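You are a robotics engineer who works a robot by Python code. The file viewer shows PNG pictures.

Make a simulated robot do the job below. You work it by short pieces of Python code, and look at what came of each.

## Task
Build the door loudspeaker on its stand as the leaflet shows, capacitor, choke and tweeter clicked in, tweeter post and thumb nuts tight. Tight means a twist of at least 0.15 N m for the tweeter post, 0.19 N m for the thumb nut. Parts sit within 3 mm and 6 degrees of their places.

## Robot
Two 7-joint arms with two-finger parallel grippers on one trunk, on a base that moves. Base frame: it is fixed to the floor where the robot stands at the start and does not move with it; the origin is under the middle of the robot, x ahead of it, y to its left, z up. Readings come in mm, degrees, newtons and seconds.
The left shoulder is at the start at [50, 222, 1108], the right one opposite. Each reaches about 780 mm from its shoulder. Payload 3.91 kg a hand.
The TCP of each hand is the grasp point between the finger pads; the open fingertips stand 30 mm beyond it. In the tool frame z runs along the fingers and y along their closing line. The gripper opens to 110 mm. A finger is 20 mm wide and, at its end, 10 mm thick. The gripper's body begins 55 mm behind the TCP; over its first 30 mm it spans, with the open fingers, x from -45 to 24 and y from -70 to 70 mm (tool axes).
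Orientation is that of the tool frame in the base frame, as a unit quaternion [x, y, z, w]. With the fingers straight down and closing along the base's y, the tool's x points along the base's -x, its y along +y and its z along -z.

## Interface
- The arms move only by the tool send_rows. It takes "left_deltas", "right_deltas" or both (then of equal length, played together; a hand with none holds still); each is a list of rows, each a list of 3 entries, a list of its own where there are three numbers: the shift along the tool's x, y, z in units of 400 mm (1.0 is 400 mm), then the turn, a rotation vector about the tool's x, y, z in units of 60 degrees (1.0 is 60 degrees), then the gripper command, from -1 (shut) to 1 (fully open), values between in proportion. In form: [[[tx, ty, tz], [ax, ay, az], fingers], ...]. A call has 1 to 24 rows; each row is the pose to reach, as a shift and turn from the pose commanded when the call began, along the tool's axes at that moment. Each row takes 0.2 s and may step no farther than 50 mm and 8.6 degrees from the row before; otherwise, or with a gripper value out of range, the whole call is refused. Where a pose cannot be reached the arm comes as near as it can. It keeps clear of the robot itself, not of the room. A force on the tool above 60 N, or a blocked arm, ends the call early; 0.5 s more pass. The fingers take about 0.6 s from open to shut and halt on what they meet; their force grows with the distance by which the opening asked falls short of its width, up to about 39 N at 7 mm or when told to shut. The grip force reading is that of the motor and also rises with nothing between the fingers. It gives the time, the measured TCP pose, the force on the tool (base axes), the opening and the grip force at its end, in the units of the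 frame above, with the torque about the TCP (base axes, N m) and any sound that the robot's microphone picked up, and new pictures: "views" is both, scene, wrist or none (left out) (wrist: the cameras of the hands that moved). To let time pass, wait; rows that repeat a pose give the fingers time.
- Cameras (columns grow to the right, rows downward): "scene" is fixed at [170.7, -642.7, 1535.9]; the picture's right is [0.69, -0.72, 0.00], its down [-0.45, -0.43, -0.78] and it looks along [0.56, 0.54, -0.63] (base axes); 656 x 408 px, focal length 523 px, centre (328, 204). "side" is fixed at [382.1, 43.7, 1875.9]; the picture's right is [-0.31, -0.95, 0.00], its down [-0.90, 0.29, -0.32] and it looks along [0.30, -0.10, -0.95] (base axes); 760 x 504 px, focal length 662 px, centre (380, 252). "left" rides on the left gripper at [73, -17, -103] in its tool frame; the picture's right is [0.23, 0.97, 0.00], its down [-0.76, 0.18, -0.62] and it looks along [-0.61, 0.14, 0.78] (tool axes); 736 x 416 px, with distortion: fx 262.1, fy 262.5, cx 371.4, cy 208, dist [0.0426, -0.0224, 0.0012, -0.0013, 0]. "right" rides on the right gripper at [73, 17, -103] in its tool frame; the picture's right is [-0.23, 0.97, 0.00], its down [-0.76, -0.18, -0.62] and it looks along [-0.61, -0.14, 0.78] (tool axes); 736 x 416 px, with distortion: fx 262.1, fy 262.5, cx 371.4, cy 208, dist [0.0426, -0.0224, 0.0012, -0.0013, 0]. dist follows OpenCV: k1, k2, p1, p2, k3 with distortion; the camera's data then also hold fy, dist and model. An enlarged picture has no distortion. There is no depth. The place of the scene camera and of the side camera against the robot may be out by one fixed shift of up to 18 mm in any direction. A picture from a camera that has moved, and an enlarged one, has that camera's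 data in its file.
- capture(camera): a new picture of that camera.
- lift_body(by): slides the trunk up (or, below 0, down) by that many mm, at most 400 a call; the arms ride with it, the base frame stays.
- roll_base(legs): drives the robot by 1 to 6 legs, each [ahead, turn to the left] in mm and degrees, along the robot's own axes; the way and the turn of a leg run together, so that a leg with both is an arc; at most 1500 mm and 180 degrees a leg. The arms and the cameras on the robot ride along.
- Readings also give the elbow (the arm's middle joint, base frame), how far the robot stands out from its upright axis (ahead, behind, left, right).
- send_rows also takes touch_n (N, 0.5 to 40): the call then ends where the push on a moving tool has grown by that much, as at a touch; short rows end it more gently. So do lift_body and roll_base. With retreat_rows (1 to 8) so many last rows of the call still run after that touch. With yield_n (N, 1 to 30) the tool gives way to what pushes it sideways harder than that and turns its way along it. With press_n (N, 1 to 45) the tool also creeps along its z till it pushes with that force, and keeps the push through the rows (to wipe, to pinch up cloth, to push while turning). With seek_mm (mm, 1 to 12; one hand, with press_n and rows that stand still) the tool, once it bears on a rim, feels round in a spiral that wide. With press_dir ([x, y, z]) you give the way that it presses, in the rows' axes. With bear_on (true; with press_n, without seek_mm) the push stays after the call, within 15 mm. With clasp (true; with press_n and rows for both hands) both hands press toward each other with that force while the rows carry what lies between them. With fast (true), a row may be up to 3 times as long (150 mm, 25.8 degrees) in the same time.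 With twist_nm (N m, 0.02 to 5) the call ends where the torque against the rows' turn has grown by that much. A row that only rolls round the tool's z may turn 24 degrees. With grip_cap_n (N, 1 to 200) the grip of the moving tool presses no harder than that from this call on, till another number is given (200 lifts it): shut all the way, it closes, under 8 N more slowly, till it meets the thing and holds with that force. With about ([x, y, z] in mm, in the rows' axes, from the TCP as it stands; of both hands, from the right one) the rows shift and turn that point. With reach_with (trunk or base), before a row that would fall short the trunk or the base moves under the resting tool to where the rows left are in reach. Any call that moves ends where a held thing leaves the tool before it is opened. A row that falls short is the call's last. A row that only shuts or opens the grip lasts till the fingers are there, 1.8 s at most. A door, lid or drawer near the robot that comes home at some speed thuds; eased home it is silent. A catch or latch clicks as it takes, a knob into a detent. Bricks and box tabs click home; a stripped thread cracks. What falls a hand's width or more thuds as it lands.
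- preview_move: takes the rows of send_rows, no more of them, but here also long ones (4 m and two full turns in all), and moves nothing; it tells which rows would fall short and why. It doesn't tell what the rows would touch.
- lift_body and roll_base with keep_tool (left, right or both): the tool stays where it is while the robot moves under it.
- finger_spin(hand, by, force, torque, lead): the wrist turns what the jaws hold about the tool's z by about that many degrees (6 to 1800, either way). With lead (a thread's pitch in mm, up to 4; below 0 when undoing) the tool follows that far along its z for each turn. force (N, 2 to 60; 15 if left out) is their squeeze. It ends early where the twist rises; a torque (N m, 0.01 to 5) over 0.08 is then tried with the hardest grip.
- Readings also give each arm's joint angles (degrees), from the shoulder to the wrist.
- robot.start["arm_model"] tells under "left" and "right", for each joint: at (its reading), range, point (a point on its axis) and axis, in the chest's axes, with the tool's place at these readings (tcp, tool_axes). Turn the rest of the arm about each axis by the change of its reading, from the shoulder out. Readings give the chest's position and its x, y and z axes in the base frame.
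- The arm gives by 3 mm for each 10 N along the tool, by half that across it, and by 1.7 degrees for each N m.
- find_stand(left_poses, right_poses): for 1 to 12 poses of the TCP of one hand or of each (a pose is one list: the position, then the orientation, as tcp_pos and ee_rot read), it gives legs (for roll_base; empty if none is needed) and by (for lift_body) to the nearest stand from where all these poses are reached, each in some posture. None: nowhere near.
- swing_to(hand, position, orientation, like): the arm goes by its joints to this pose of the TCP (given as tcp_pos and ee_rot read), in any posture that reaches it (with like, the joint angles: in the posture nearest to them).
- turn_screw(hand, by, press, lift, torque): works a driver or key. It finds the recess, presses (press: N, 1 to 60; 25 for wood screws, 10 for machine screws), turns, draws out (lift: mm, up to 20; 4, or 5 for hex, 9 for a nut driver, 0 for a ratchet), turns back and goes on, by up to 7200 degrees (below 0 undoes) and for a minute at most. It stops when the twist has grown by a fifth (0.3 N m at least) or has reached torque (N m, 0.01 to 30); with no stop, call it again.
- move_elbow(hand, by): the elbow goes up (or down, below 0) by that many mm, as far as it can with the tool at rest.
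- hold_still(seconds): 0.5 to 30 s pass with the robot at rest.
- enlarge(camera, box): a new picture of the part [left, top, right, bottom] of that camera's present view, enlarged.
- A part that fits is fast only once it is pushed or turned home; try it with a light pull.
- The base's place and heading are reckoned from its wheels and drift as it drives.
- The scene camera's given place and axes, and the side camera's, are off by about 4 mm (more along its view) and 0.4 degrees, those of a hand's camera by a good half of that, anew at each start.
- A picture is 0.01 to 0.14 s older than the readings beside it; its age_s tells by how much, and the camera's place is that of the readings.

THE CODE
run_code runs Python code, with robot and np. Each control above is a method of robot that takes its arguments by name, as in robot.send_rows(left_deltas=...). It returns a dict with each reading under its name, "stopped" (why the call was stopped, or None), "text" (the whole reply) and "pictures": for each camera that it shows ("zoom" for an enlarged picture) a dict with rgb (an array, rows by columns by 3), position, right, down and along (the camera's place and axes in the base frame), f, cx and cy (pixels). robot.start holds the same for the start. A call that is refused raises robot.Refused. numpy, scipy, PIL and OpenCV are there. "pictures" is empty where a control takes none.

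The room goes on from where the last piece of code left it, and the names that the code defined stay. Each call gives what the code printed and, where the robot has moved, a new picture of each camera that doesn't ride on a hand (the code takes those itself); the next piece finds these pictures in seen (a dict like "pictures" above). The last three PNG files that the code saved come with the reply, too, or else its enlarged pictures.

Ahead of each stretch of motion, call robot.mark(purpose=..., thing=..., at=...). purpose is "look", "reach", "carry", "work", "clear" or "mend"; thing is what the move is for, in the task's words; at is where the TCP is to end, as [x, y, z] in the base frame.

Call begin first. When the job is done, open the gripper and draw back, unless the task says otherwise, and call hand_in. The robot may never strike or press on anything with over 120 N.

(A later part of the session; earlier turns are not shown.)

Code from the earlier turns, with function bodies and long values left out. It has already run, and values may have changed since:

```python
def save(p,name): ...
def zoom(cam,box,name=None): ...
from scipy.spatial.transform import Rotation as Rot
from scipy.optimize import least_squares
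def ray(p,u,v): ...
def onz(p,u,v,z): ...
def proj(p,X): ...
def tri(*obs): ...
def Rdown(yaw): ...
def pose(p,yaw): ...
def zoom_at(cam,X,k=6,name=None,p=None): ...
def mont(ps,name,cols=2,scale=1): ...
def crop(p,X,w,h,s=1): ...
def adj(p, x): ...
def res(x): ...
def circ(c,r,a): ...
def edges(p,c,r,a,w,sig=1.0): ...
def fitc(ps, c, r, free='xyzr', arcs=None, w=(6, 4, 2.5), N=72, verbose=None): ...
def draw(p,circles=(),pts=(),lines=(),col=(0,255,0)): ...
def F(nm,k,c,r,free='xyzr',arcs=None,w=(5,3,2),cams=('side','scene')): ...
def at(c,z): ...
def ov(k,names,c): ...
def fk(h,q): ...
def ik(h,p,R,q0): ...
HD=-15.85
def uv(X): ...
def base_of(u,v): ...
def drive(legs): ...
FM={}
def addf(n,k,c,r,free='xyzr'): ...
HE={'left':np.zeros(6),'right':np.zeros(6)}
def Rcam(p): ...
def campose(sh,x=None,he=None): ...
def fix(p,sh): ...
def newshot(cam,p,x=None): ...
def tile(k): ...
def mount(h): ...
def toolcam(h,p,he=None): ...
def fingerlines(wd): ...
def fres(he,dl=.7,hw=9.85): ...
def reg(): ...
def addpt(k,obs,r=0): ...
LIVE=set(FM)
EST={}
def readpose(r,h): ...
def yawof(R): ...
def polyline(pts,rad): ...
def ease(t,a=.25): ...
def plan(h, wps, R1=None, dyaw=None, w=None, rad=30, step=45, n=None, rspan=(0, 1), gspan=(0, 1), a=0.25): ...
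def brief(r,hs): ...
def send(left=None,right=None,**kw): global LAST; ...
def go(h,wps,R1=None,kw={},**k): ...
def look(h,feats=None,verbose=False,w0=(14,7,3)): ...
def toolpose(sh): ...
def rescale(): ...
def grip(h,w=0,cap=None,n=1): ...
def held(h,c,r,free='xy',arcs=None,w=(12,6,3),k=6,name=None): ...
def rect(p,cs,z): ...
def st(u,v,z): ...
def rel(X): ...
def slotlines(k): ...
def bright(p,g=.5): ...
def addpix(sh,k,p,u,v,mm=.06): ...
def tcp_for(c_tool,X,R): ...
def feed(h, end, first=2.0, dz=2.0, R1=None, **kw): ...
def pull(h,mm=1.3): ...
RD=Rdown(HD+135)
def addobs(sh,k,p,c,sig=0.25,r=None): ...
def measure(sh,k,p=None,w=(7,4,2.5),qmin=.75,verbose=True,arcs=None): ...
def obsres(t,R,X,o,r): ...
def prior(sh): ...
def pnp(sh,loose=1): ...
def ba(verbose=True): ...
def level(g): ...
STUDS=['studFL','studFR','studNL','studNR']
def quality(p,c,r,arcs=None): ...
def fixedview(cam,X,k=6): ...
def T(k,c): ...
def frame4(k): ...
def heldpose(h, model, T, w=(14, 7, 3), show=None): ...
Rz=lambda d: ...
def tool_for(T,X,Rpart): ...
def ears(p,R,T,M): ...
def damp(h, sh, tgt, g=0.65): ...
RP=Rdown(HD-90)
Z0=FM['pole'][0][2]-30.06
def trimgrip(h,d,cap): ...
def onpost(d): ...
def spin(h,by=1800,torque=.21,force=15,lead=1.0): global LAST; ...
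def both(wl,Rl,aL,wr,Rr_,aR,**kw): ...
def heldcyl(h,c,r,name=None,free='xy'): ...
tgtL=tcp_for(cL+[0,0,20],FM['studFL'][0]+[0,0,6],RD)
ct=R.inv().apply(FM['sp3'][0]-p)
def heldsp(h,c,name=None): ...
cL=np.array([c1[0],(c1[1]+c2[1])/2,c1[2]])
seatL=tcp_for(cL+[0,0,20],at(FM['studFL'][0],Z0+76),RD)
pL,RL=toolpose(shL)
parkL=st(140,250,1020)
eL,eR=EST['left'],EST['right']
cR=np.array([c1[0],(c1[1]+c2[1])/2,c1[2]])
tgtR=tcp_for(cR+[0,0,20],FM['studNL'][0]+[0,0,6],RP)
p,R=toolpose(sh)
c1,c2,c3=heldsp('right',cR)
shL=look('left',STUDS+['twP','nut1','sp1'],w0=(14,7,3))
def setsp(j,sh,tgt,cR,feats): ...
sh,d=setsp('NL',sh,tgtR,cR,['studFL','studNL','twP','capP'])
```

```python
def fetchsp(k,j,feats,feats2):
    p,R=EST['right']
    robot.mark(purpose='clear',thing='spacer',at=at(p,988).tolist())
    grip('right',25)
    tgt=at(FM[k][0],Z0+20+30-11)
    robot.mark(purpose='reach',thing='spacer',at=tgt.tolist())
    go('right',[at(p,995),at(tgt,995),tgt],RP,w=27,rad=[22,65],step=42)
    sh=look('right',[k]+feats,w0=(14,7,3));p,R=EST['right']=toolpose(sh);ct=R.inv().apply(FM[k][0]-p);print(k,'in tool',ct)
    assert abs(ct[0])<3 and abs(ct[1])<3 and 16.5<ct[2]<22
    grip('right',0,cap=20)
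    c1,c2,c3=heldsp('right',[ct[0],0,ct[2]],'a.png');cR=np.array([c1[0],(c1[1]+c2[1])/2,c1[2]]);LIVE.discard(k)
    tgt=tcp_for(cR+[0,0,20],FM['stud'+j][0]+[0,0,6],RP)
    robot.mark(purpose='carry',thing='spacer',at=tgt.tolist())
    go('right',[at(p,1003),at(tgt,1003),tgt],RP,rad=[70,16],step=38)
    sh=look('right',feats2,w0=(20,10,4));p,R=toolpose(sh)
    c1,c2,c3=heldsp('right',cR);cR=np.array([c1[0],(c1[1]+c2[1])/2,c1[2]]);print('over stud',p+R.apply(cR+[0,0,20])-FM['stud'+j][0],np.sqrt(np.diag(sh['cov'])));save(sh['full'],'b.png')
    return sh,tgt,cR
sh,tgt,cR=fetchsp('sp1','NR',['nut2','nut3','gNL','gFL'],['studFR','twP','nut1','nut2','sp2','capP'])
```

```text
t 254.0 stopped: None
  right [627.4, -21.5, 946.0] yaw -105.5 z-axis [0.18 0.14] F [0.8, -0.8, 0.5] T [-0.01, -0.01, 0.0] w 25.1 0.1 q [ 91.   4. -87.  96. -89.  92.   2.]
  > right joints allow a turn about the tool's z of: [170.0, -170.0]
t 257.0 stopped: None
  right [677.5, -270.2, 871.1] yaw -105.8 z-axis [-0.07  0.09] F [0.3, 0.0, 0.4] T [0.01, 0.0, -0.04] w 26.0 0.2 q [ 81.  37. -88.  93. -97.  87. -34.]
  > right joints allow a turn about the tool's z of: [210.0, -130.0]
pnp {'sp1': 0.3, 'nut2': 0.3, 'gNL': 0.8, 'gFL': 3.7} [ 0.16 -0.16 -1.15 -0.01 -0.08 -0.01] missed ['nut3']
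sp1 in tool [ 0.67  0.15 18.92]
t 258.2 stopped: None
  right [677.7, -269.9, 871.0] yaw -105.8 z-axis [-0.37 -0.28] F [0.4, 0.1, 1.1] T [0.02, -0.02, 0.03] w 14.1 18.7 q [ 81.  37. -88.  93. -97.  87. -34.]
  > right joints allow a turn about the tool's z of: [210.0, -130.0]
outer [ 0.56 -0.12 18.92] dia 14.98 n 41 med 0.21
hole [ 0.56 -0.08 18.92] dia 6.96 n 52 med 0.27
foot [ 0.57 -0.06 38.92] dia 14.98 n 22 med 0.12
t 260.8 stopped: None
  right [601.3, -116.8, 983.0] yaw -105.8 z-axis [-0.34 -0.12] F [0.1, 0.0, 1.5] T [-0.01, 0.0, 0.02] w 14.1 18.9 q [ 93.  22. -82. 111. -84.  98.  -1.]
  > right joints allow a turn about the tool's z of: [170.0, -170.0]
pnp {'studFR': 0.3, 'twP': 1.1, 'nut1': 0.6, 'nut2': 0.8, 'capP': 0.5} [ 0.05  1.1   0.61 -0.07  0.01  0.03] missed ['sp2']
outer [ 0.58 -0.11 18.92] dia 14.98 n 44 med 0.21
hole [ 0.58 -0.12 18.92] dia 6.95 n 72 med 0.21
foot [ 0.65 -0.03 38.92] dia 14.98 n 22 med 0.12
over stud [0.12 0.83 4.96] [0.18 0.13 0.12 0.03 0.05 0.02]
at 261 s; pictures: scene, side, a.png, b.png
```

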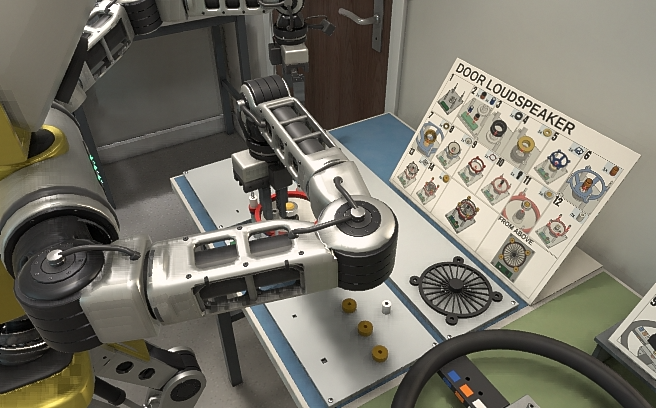

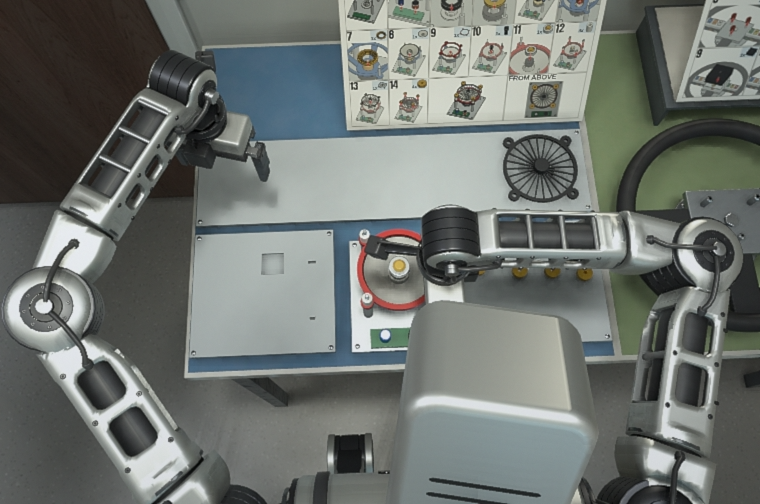

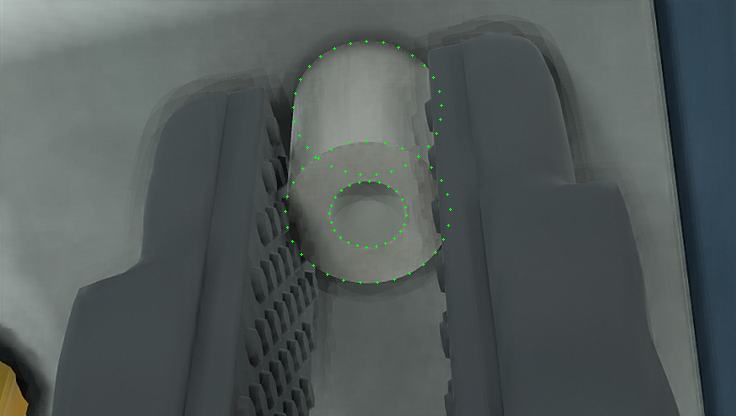

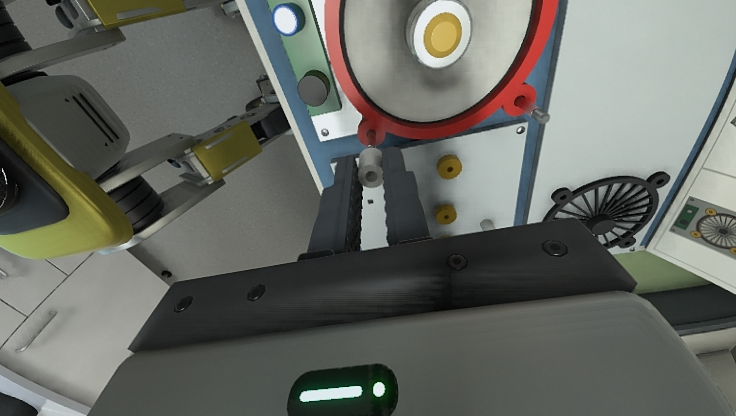

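```python
sh,d=setsp('NR',sh,tgt,cR,['studFR','studNR','twP','nut1','nut2'])
```

```text
t 262.1 stopped: stopped in row 4 (right hand): the force on the tool changed by as much as was asked; the commanded pose now lies on the row's line, as far along as the tool got
  right [600.6, -117.7, 977.5] yaw -106.3 z-axis [ 0.32 -0.05] F [-0.6, 0.1, -0.9] T [0.0, 0.01, -0.05] w 14.1 19.1 q [ 92.  22. -83. 112. -86.  97.  -0.]
  > right joints allow a turn about the tool's z of: [170.0, -170.0]
  > stopped in row 4 (right hand): the force on the tool changed by as much as was asked; the commanded pose now lies on the row's line, as far along as the tool got
pnp {'studFR': 0.6, 'twP': 0.7, 'nut1': 0.3, 'nut2': 0.7} [-0.46  0.17 -0.02  0.   -0.05 -0.02] missed ['studNR']
spacer NR off seat [ 0.75  0.41 32.28]
at 262 s; pictures: scene, side, b.png
```

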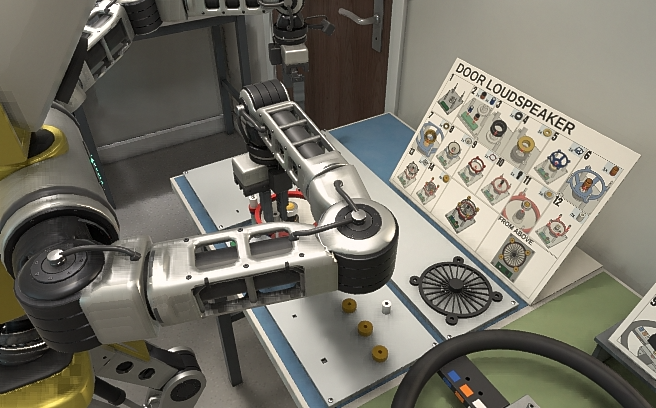

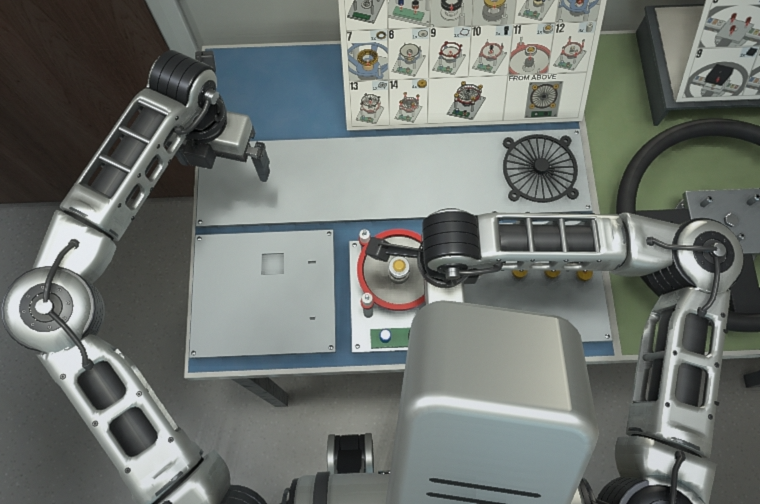

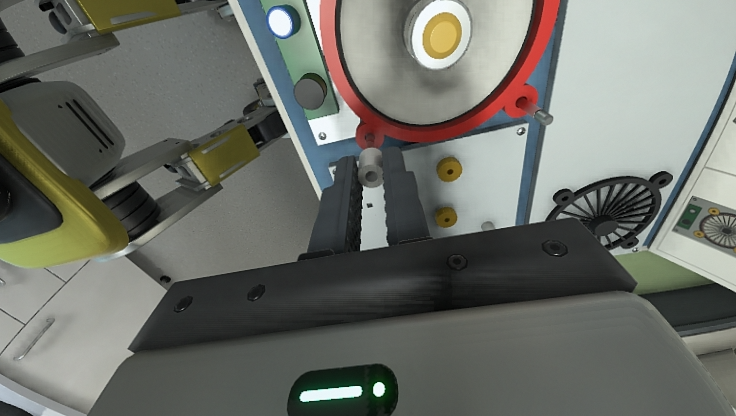

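```python
seat=tcp_for(cR+[0,0,20],at(FM['studNR'][0],Z0+76),EST['right'][1])
robot.mark(purpose='mend',thing='spacer',at=seat.tolist())
feed('right',seat-[0,0,1.5]+[.1,.05,0],first=0,dz=3.5,touch_n=4.5)
sh=look('right',['studFR','studNR','twP','nut1','nut2'],w0=(20,10,4));p,R=EST['right']=toolpose(sh);d=p+R.apply(cR+[0,0,20])-at(FM['studNR'][0],Z0+76);print('off seat',d);save(sh['full'],'b.png')
```

```text
t 264.7 stopped: None
  right [601.6, -117.1, 945.7] yaw -106.3 z-axis [ 0.39 -0.14] F [-0.7, 0.4, 4.1] T [0.0, -0.02, 0.03] w 14.1 18.9 q [ 89.  23. -86. 112. -90.  94.  -0.]
  > right joints allow a turn about the tool's z of: [170.0, -170.0]
pnp {'studFR': 0.5, 'studNR': 0.8, 'twP': 1.0, 'nut1': 0.3} [ 0.52 -0.34  0.36 -0.02  0.06 -0.06] missed ['nut2']
off seat [ 0.35 -0.28 -0.17]
at 265 s; pictures: scene, side, b.png
```

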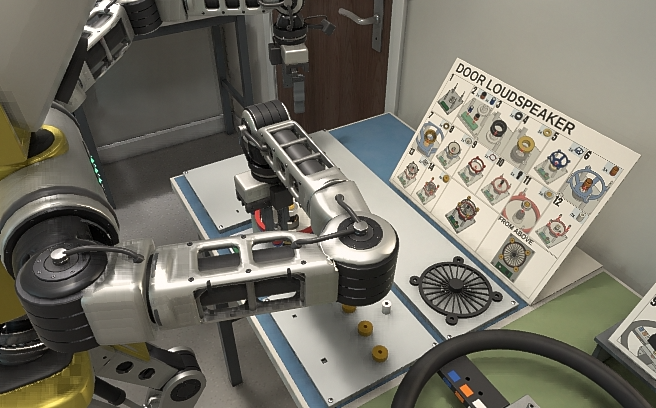

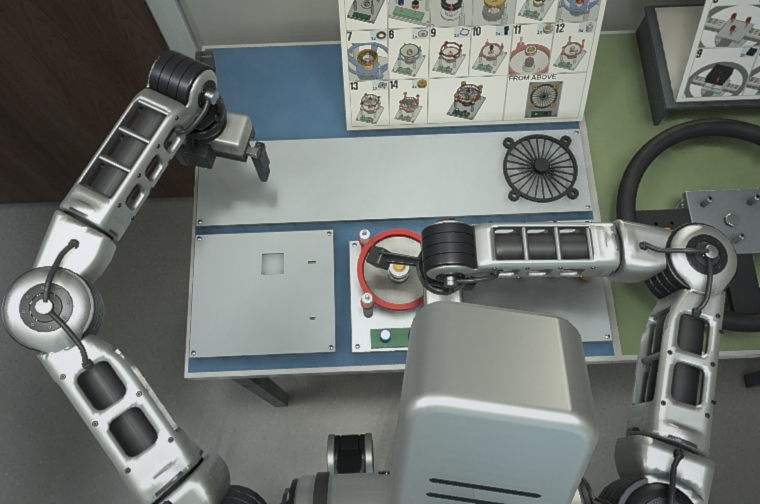

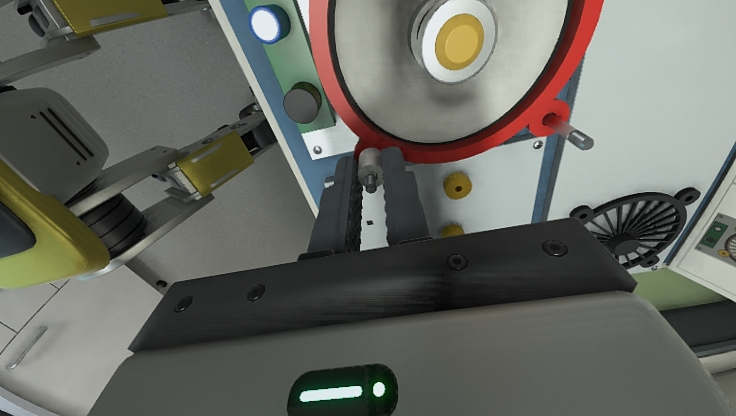

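```python
EST['right']=(p-[0,0,1.1],R)
sh,tgt,cR=fetchsp('sp2','FR',['nut2','nut3','nut4','gNL','gNR'],['studNR','twP','nut1','nut2','capP','gNL','gFL'])
```

```text
t 265.3 stopped: None
  right [599.8, -117.8, 944.4] yaw -106.3 z-axis [ 0.3  -0.21] F [1.2, -0.7, -1.0] T [0.01, 0.02, 0.02] w 25.0 0.1 q [ 89.  23. -86. 112. -90.  94.  -0.]
  > right joints allow a turn about the tool's z of: [170.0, -170.0]
t 268.1 stopped: None
  right [657.3, -322.8, 867.5] yaw -105.5 z-axis [-0.09 -0.07] F [0.5, -0.1, -0.7] T [-0.02, -0.04, 0.0] w 26.0 0.0 q [ 79.  46. -87.  96. -98.  86. -40.]
  > right joints allow a turn about the tool's z of: [210.0, -130.0]
pnp {'sp2': 0.3, 'nut2': 0.4, 'nut3': 0.5, 'gNL': 1.2} [-0.4  -0.31  0.55 -0.02  0.08  0.04] missed ['nut4', 'gNR']
sp2 in tool [-0.46 -0.59 16.84]
t 269.5 stopped: None
  right [657.2, -322.7, 867.5] yaw -105.5 z-axis [-0.09 -0.07] F [0.1, 0.2, 0.2] T [0.0, -0.01, -0.02] w 14.0 18.9 q [ 79.  46. -87.  96. -98.  86. -40.]
  > right joints allow a turn about the tool's z of: [210.0, -130.0]
outer [-0.58 -0.13 16.84] dia 14.98 n 34 med 0.22
hole [-0.59 -0.12 16.84] dia 6.95 n 72 med 0.21
foot [-0.59 -0.11 36.84] dia 14.98 n 22 med 0.22
t 272.1 stopped: None
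  right [697.1, -144.3, 984.9] yaw -105.7 z-axis [0.02 0.16] F [0.5, 0.2, 0.3] T [0.01, 0.0, 0.0] w 14.0 18.9 q [ 93.  18. -83.  87. -87.  98. -20.]
  > right joints allow a turn about the tool's z of: [190.0, -150.0]
pnp {'studNR': 0.9, 'twP': 1.0, 'nut2': 0.4, 'capP': 2.6, 'gNL': 1.0, 'gFL': 2.1} [0.91 0.46 0.34 0.01 0.01 0.07] missed ['nut1']
outer [-0.58 -0.1  16.84] dia 14.98 n 41 med 0.22
hole [-0.58 -0.12 16.84] dia 6.96 n 72 med 0.20
foot [-0.55 -0.11 36.84] dia 14.98 n 22 med 0.24
over stud [ 0.03 -0.38  7.  ] [0.16 0.13 0.11 0.03 0.04 0.02]
at 272 s; pictures: scene, side, a.png, b.png
```

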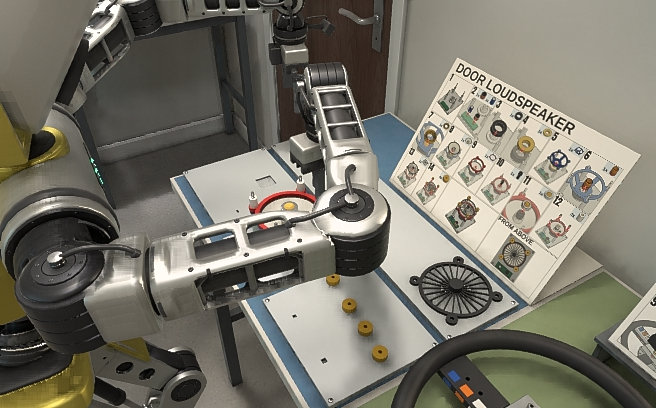

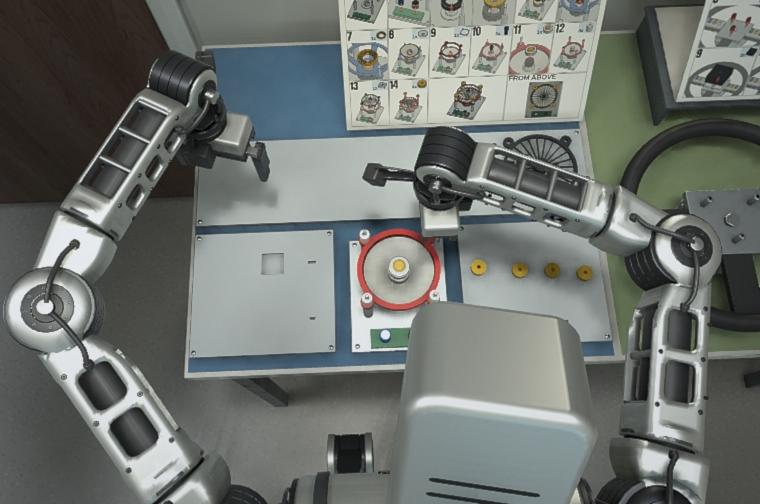

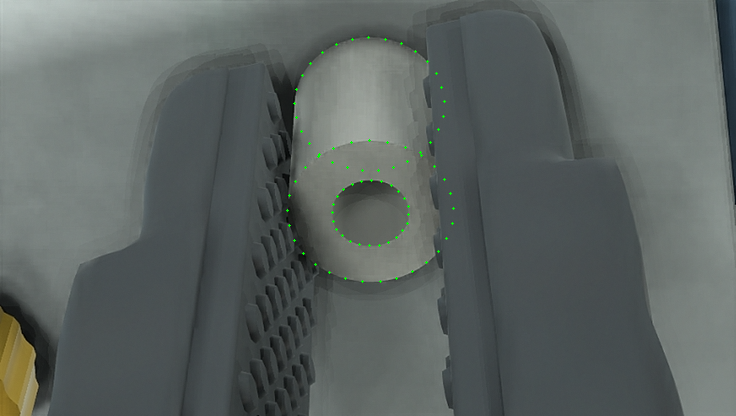

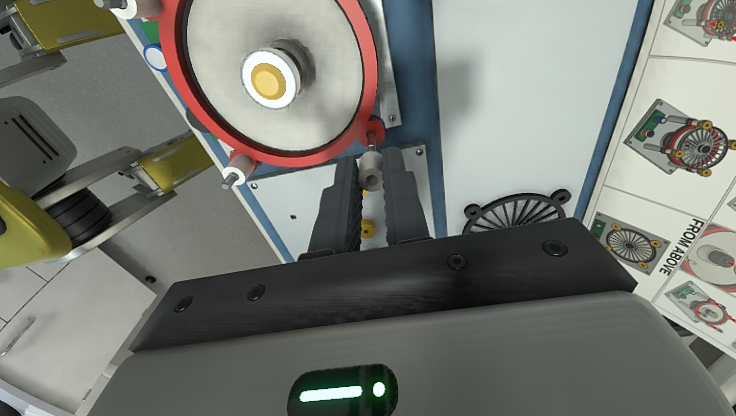

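```python
BIAS=np.array([-.4,-.15,0])
damp('right',sh,tgt,.85)
seat=tcp_for(cR+[0,0,20],at(FM['studFR'][0],Z0+76),RP)
robot.mark(purpose='carry',thing='spacer',at=seat.tolist())
feed('right',seat+BIAS-[0,0,1.2],first=3,dz=4,R1=RP,touch_n=4.5)
sh=look('right',['studFR','studNR','twP','nut1','nut2','gNL'],w0=(20,10,4));p,R=EST['right']=toolpose(sh);d=p+R.apply(cR+[0,0,20])-at(FM['studFR'][0],Z0+76);print('off seat',d);save(sh['full'],'b.png')
```

```text
t 274.6 stopped: None
  right [695.9, -144.4, 944.5] yaw -106.3 z-axis [-0.05  0.25] F [0.4, -0.2, 0.1] T [-0.01, 0.01, -0.01] w 14.0 19.3 q [ 89.  18. -86.  88. -91.  94. -20.]
  > right joints allow a turn about the tool's z of: [190.0, -150.0]
pnp {'studFR': 1.1, 'studNR': 1.2, 'twP': 1.3} [ 0.55  0.05 -0.19 -0.05  0.06  0.01] missed ['nut1', 'nut2', 'gNL']
off seat [-0.57  0.15  0.07]
at 275 s; pictures: scene, side, b.png
```

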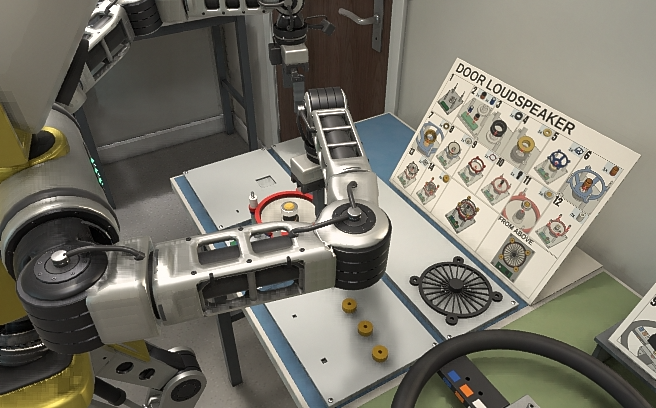

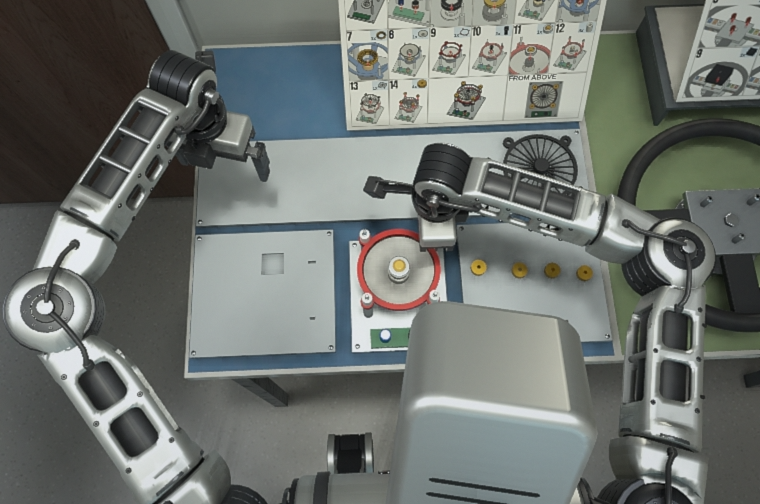

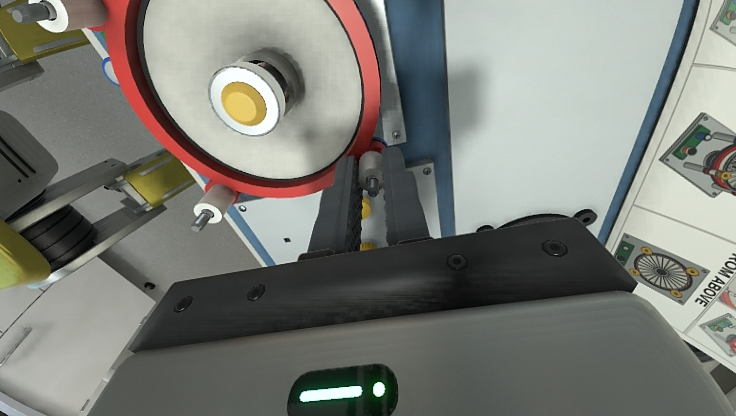

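```python
robot.mark(purpose='clear',thing='spacer',at=at(p,988).tolist())
grip('right',25)
ba(False);Z0=FM['pole'][0][2]-30.06;SC,SY=frame4('stud');EST['right']=p,R=toolpose(sh)
gc,gyaw=frame4('g');print(gc,gyaw,Z0,HE)
tg=[T('grille','side'),T('grille','scene')];FM['ghub']=list(fitc(tg,at(gc,Z0+16.5),12.7,'zr',w=(3,2),verbose='hub'))
RG=Rdown(gyaw-90);tgt=at(gc,FM['ghub'][0][2]+30+15)
robot.mark(purpose='reach',thing='grille',at=tgt.tolist())
rows=plan('right',[at(p,992),at(tgt,992),tgt],RG,w=36,gspan=(.3,.8),rad=[22,90],step=45)
pv=robot.preview_move(right_deltas=rows)['text'];print(pv);assert 'short' not in pv
send(right=rows)
sh=look('right',['gFL','gFR','gNL','gNR','ghub','nut2','nut3','nut4'],True,w0=(14,7,3));p,R=toolpose(sh);print(p-tgt)
save(sh['full'],'a.png');save(bright(sh['z']['ghub'],.7),'b.png')
pv=fixedview('side',at(SC,915));pl=zoom('left',[510,130,736,300]);mont([pv,pl],'c.png')
```

```text
t 275.2 stopped: None
  right [695.8, -144.4, 944.4] yaw -106.3 z-axis [-0.05  0.25] F [-0.5, 0.7, 0.3] T [-0.01, -0.01, 0.01] w 24.9 0.0 q [ 89.  18. -86.  88. -91.  94. -20.]
  > right joints allow a turn about the tool's z of: [190.0, -150.0]
[ 778.2  -381.59  837.47] -16.294822426777003 831.2693690350725 {'left': array([ 1.14,  0.48,  1.52,  0.06, -0.17, -0.11]), 'right': array([-0.61, -0.2 , -1.05,  0.18,  0.14,  0.14])}
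hub [ 778.2  -381.59  847.97] dia 25.54 n 135 med 0.36
every row is in reach
t 277.8 stopped: None
  right [779.2, -380.8, 893.0] yaw -106.1 z-axis [-0.16  0.02] F [0.0, -0.7, 0.0] T [-0.04, 0.01, -0.01] w 36.2 0.2 q [ 85.  25. -86.  48. -94.  88. -67.]
  > right joints allow a turn about the tool's z of: [240.0, -100.0]
   gFL q 0.82 dd -0.004 
   gFR q 0.77 dd -0.025 
   gNL q 1.00 dd 0.007 
   gNR q 0.38 dd 0.021 rejected
   ghub q 0.83 dd -0.005 
   nut2 q 1.00 dd 0.004 
   nut3 q 1.00 dd 0.008 
   nut4 q 1.00 dd 0.006 
pnp {'gFL': 1.5, 'gFR': 2.5, 'gNL': 0.8, 'ghub': 4.7, 'nut2': 0.6, 'nut3': 0.3, 'nut4': 0.8} [ 1.07 -0.3   1.44  0.09 -0.11 -0.08] missed ['gNR']
[0.15 0.38 0.02]
at 278 s; pictures: scene, side, a.png, b.png, c.png
```

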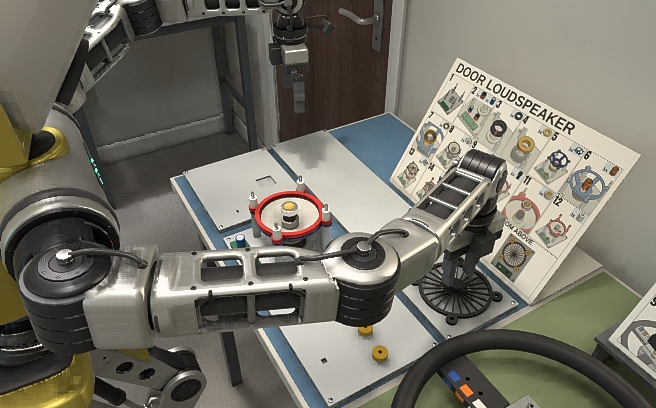

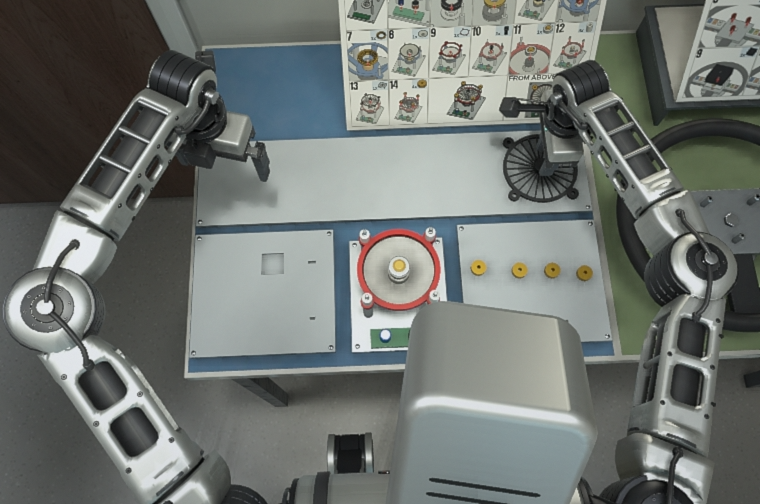

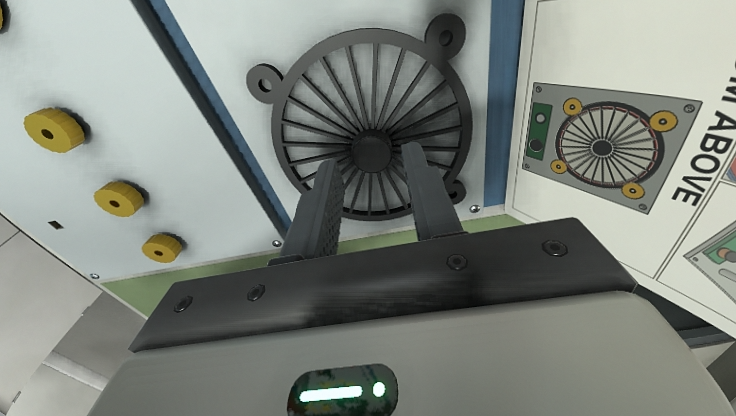

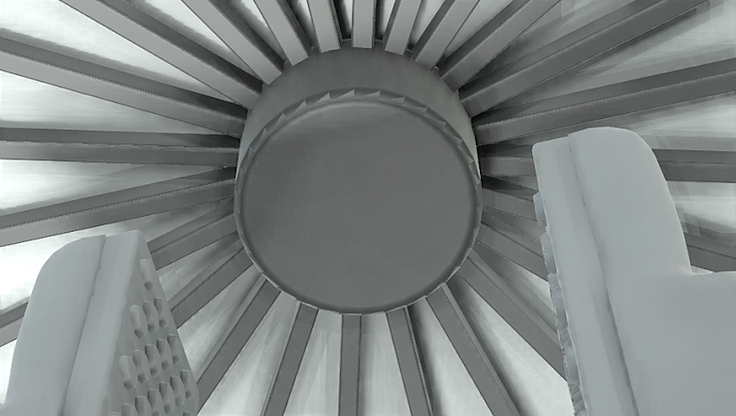

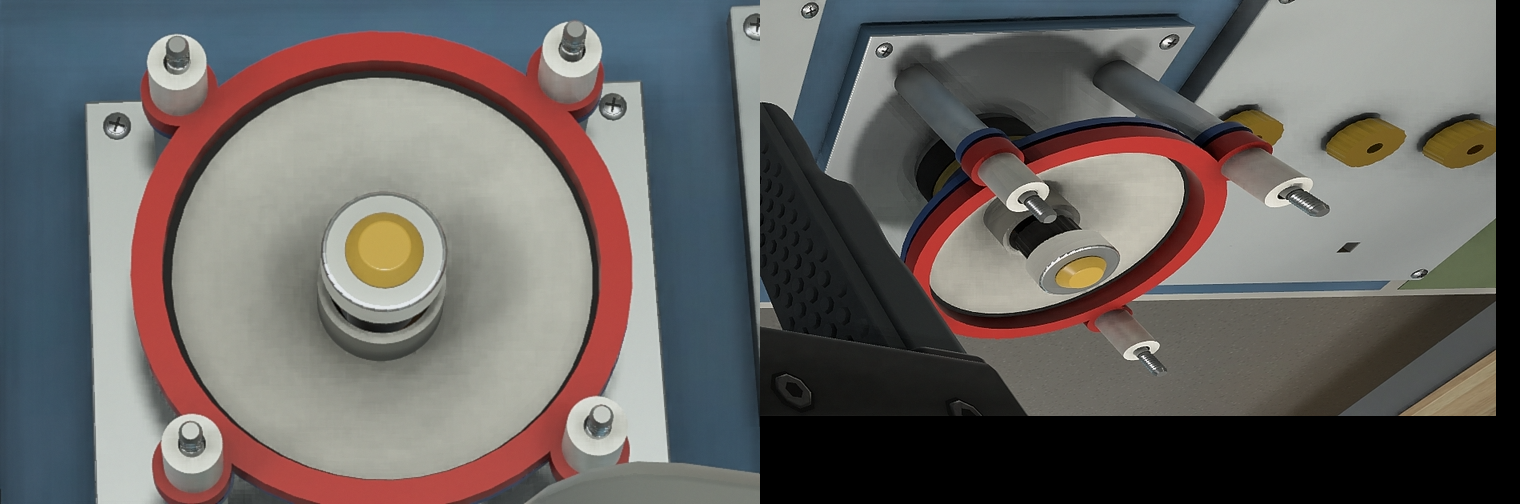

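```python
sh['obs'].pop('ghub');print(pnp(sh));damp('right',sh,tgt)
tgt=at(gc,Z0+7.6+30)
robot.mark(purpose='reach',thing='grille',at=tgt.tolist())
go('right',[tgt],RG,step=11)
sh=look('right',['gFL','gFR','gNL','nut2','nut3','nut4'],w0=(14,7,3));p,R=EST['right']=toolpose(sh);ct=R.inv().apply(gc-p);print('grille in tool',ct)
assert abs(ct[0])<2.5 and abs(ct[1])<2.5 and 30<ct[2]<34
grip('right',0,cap=200)
Rg=Rz(gyaw);MG={k:(Rg.inv().apply(FM[k][0]-gc),FM[k][1]) for k in('gFL','gFR','gNL','gNR')}
MG['out']=(np.zeros(3),63.85)
TG0=heldpose('right',MG,(ct*[1,0,1],R.inv()*Rg),show='a.png')
for k in MG:LIVE.discard(k)
tgt,R1=tool_for(TG0,SC+[0,0,6+12],Rz(SY));print(tgt,yawof(R1),R1.apply([0,0,1])*57.3)
robot.mark(purpose='carry',thing='grille',at=tgt.tolist())
rows=plan('right',[at(p,1006),tgt],R1,rad=75,step=38)
pv=robot.preview_move(right_deltas=rows)['text'];print(pv);assert 'short' not in pv
send(right=rows)
sh=look('right',STUDS+['capP','nut1'],True,w0=(20,10,4));p,R=toolpose(sh)
TG=heldpose('right',MG,TG0);ears(p,R,TG,MG);save(sh['full'],'b.png')
```

```text
{'gFL': 1.4, 'gFR': 2.5, 'gNL': 0.4, 'nut2': 0.6, 'nut3': 0.2, 'nut4': 0.9}
t 278.9 stopped: None
  right [778.6, -381.0, 870.3] yaw -106.1 z-axis [-0.16  0.02] F [-0.3, -0.2, -1.4] T [-0.01, -0.01, -0.02] w 36.2 0.1 q [ 83.  25. -87.  47. -95.  86. -67.]
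  > right joints allow a turn about the tool's z of: [240.0, -100.0]
pnp {'gNL': 0.5, 'nut3': 0.3, 'nut4': 0.5} [-0.64  0.51 -0.62  0.04 -0.04  0.01] missed ['gFL', 'gFR', 'nut2']
grille in tool [-0.26  0.19 31.75]
t 279.4 stopped: None
  right [778.6, -381.0, 870.1] yaw -106.1 z-axis [-0.16  0.02] F [0.2, -0.1, 0.2] T [-0.03, -0.02, 0.0] w 24.2 39.4 q [ 83.  25. -87.  47. -95.  86. -67.]
  > right joints allow a turn about the tool's z of: [240.0, -100.0]
heldpose ['gFL', 'gFR', 'gNL', 'out'] change [ 0.18 -0.21  0.11 -1.13  0.69 -0.19] maxres 2.7 sd [0.07 0.07 0.12 0.49 0.29 0.09]
[663.27 -83.18 990.15] -105.94907444955317 [ -1.47  -0.37 -57.28]
every row is in reach
t 282.9 stopped: None
  right [665.2, -82.5, 988.8] yaw -106.3 z-axis [-1.35 -0.3 ] F [-0.2, 0.1, -0.1] T [0.0, -0.01, -0.03] w 24.2 38.6 q [ 93.  11. -82.  91. -86.  99.  -9.]
  > right joints allow a turn about the tool's z of: [180.0, -160.0]
   studFL none rejected
   studFR none rejected
   studNL none rejected
   studNR none rejected
   capP q 0.10 dd 0.010 rejected
   nut1 none rejected
heldpose ['gFL', 'gFR', 'gNL', 'out'] change [-0.01 -0.02 -0.11  0.28 -0.12  0.05] maxres 8.2 sd [0.06 0.08 0.12 0.45 0.28 0.08]
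  FL [ 0.68 -0.25 17.92]
  FR [ 0.17 -0.13 17.76]
  NL [ 0.88  0.28 17.99]
  NR [ 0.33  0.42 17.91]
at 283 s; pictures: scene, side, a.png, b.png
```

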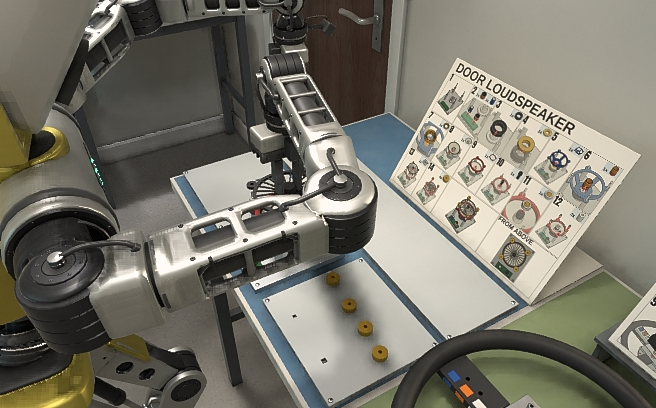

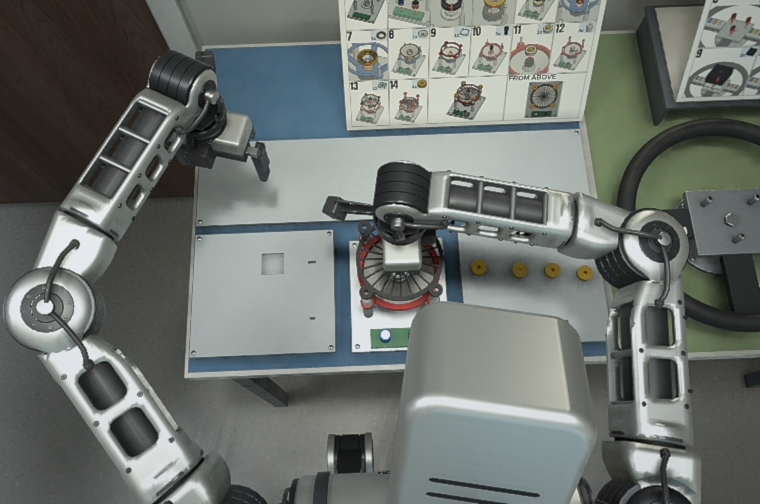

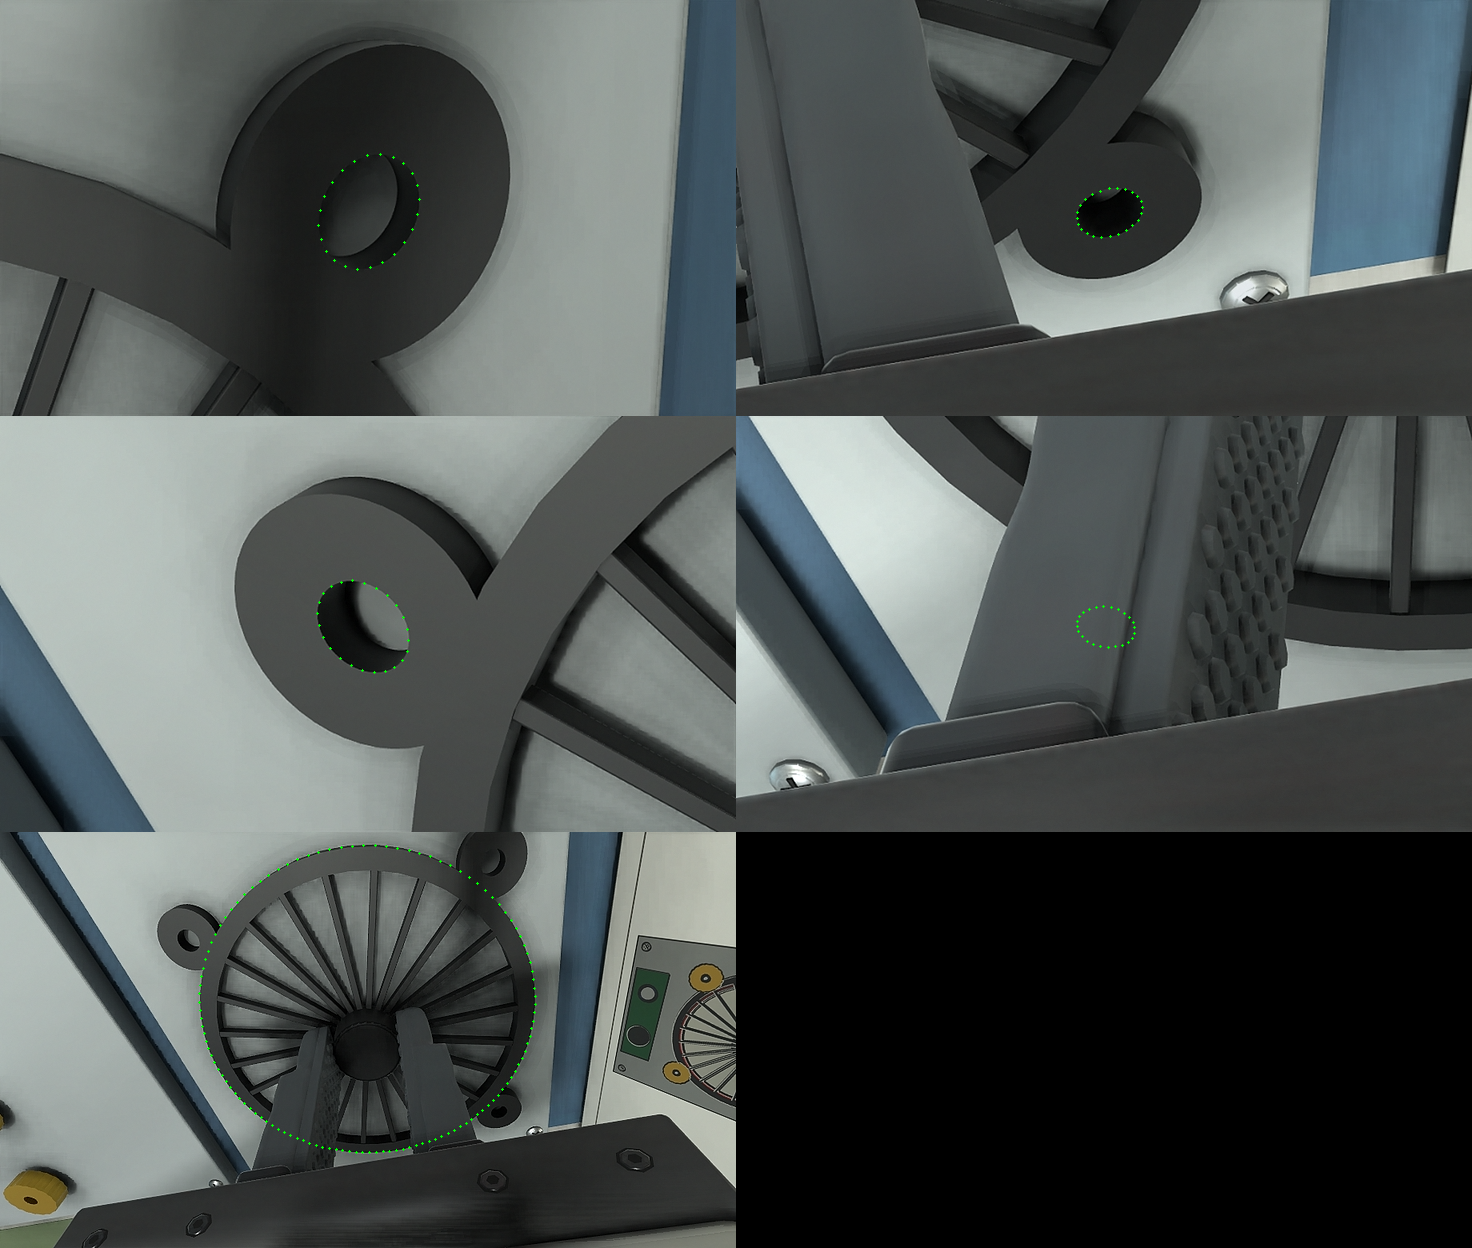

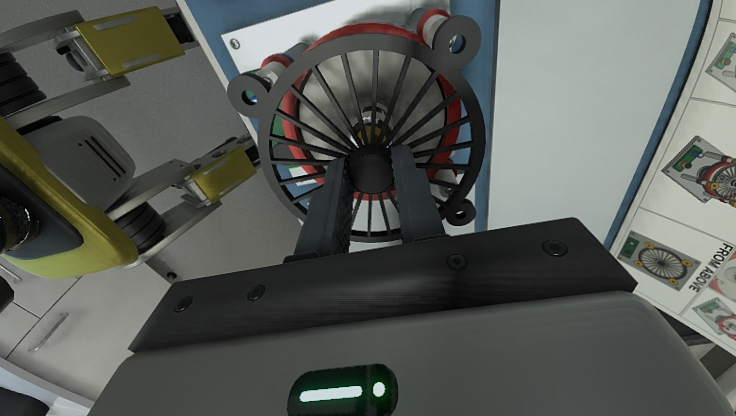

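```python
shL=look('left',['nut1','nut2','nut3','studFL','studFR','studNR'],True,w0=(10,5,3))
Tw=(p+R.apply(TG[0]),R*TG[1])
views={'side':fixedview('side',Tw[0]),'scene':fixedview('scene',Tw[0])}
for j in('FL','FR','NR'):views['left'+j]=fix(zoom_at('left',Tw[0]+Tw[1].apply(MG['g'+j][0]),6,p=fix(shL['full'],shL)),shL)
ims=[draw(v,[(Tw[0]+Tw[1].apply(MG['g'+j][0]),3.55) for j in('FL','FR','NL','NR')]+[FM[k] for k in STUDS]) for v in views.values()]
mont(ims,'a.png')
```

```text
nut1 q 0.27 dd 0.050 rejected
   nut2 q 0.98 dd 0.045 
   studFL none rejected
   studFR q 0.88 dd -0.003 
   studNR none rejected
pnp {'nut2': 1.8, 'studFR': 0.3} [ 0.69  0.15 -0.95 -0.01 -0.04  0.03] missed ['nut1', 'nut3', 'studFL', 'studNR']
at 283 s; pictures: a.png
```

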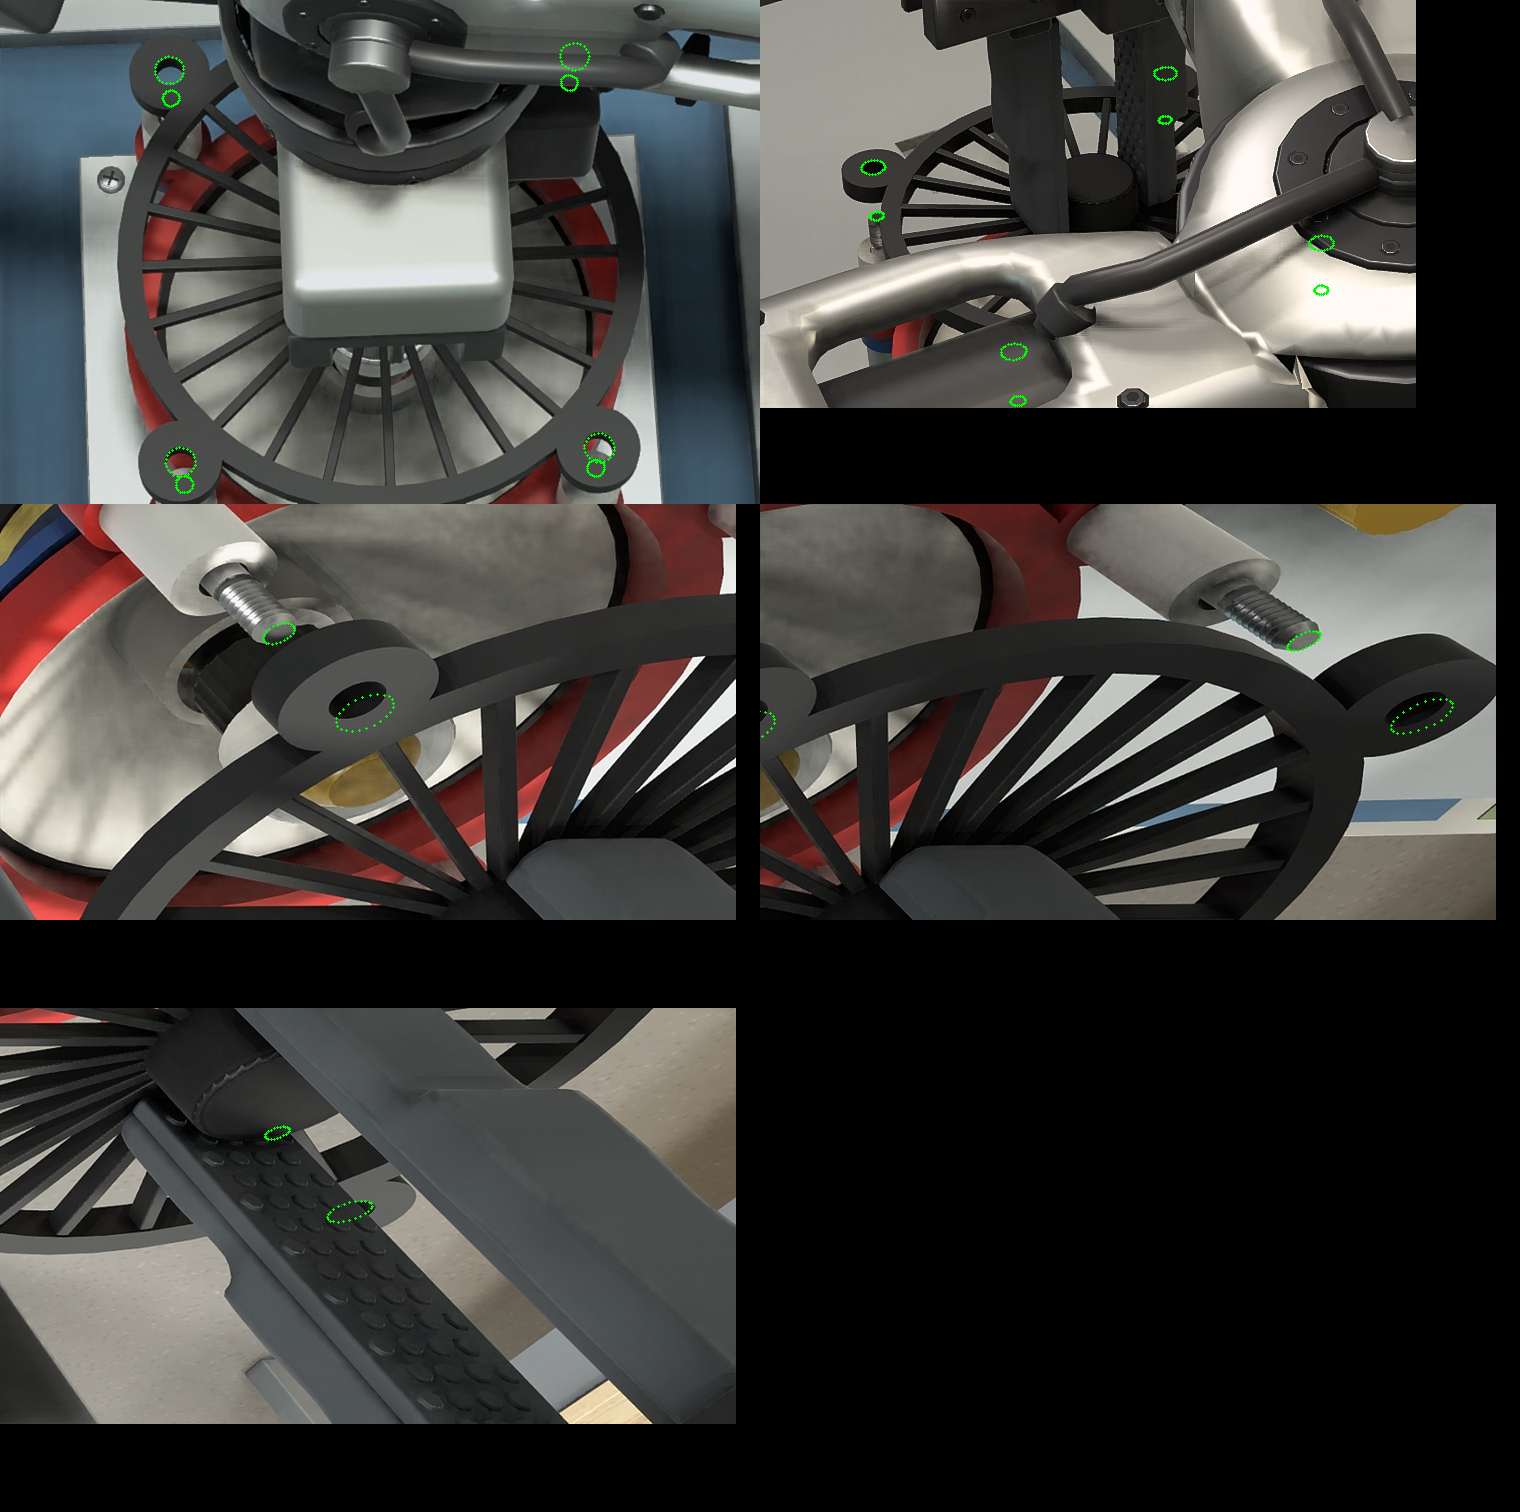

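```python
addpix(shL,'studFL',views['leftFL'],280,129,.1);print(pnp(shL))
for j in('FL','FR'):views['left'+j]=fix(views['left'+j],shL)
def worldpose(Tw,M,obs):
    rays=[]
    for v,k in obs:
        X=Tw[0]+Tw[1].apply(M[k][0]);best=None
        for ww in((6,3,2),(18,9,4,2)):
            c,_=fitc(v,X,M[k][1],'xy',w=ww);q=quality(v,c,M[k][1])
            if best is None or q>best[0]:best=(q,c)
        print('  ',k,'q %.2f'%best[0],best[1]-X)
        if best[0]>.55:d=best[1]-v['position'];rays.append((k,v['position'],d/np.linalg.norm(d)))
    def f(x):
        R=Rot.from_rotvec(np.radians(x[3:]))*Tw[1];out=[]
        for k,o,d in rays:Y=Tw[0]+x[:3]+R.apply(M[k][0])-o;out+=list((Y-d*(Y@d))/.08)
        return np.r_[out,x[:3]/3,x[3:]/2]
    s=least_squares(f,np.zeros(6));print('change',s.x,'maxres %.1f'%np.abs(s.fun).max(),'sd',np.sqrt(np.diag(np.linalg.inv(s.jac.T@s.jac))))
    T=(Tw[0]+s.x[:3],Rot.from_rotvec(np.radians(s.x[3:]))*Tw[1])
    for j in('FL','FR','NL','NR'):print(' ',j,T[0]+T[1].apply(M['g'+j][0])-FM['stud'+j][0])
    return T
GOBS=lambda V:[(V['side'],'gFL'),(V['side'],'gNL'),(V['side'],'gNR'),(V['scene'],'gNL'),(V['leftFL'],'gFL'),(V['leftFR'],'gFR')]
Tw2=worldpose(Tw,MG,GOBS(views));print('normal',Tw2[1].apply([0,0,1])*57.3,'tool z',-R.apply([0,0,1])*57.3)
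```

```text
{'nut2': 1.8, 'studFR': 0.5, 'studFL': 0.4}
   gFL q 0.90 [-0.46  0.12  0.  ]
   gNL q 0.92 [0.28 0.12 0.  ]
   gNR q 0.75 [0.43 0.07 0.  ]
   gNL q 1.00 [ 0.05 -0.46  0.  ]
   gFL q 1.00 [3.04 1.7  0.  ]
   gFR q 0.97 [1.99 1.59 0.  ]
change [ 0.34  0.01 -0.83 -0.26  1.04 -0.08] maxres 0.8 sd [0.05 0.04 0.06 0.06 0.08 0.03]
  FL [ 1.06 -0.33 15.81]
  FR [ 0.42 -0.17 16.59]
  NL [ 1.32  0.34 17.5 ]
  NR [ 0.64  0.52 18.36]
normal [ 1.13  0.2  57.29] tool z [ 1.27  0.26 57.29]
at 283 s; pictures: none, as the robot has not moved
```

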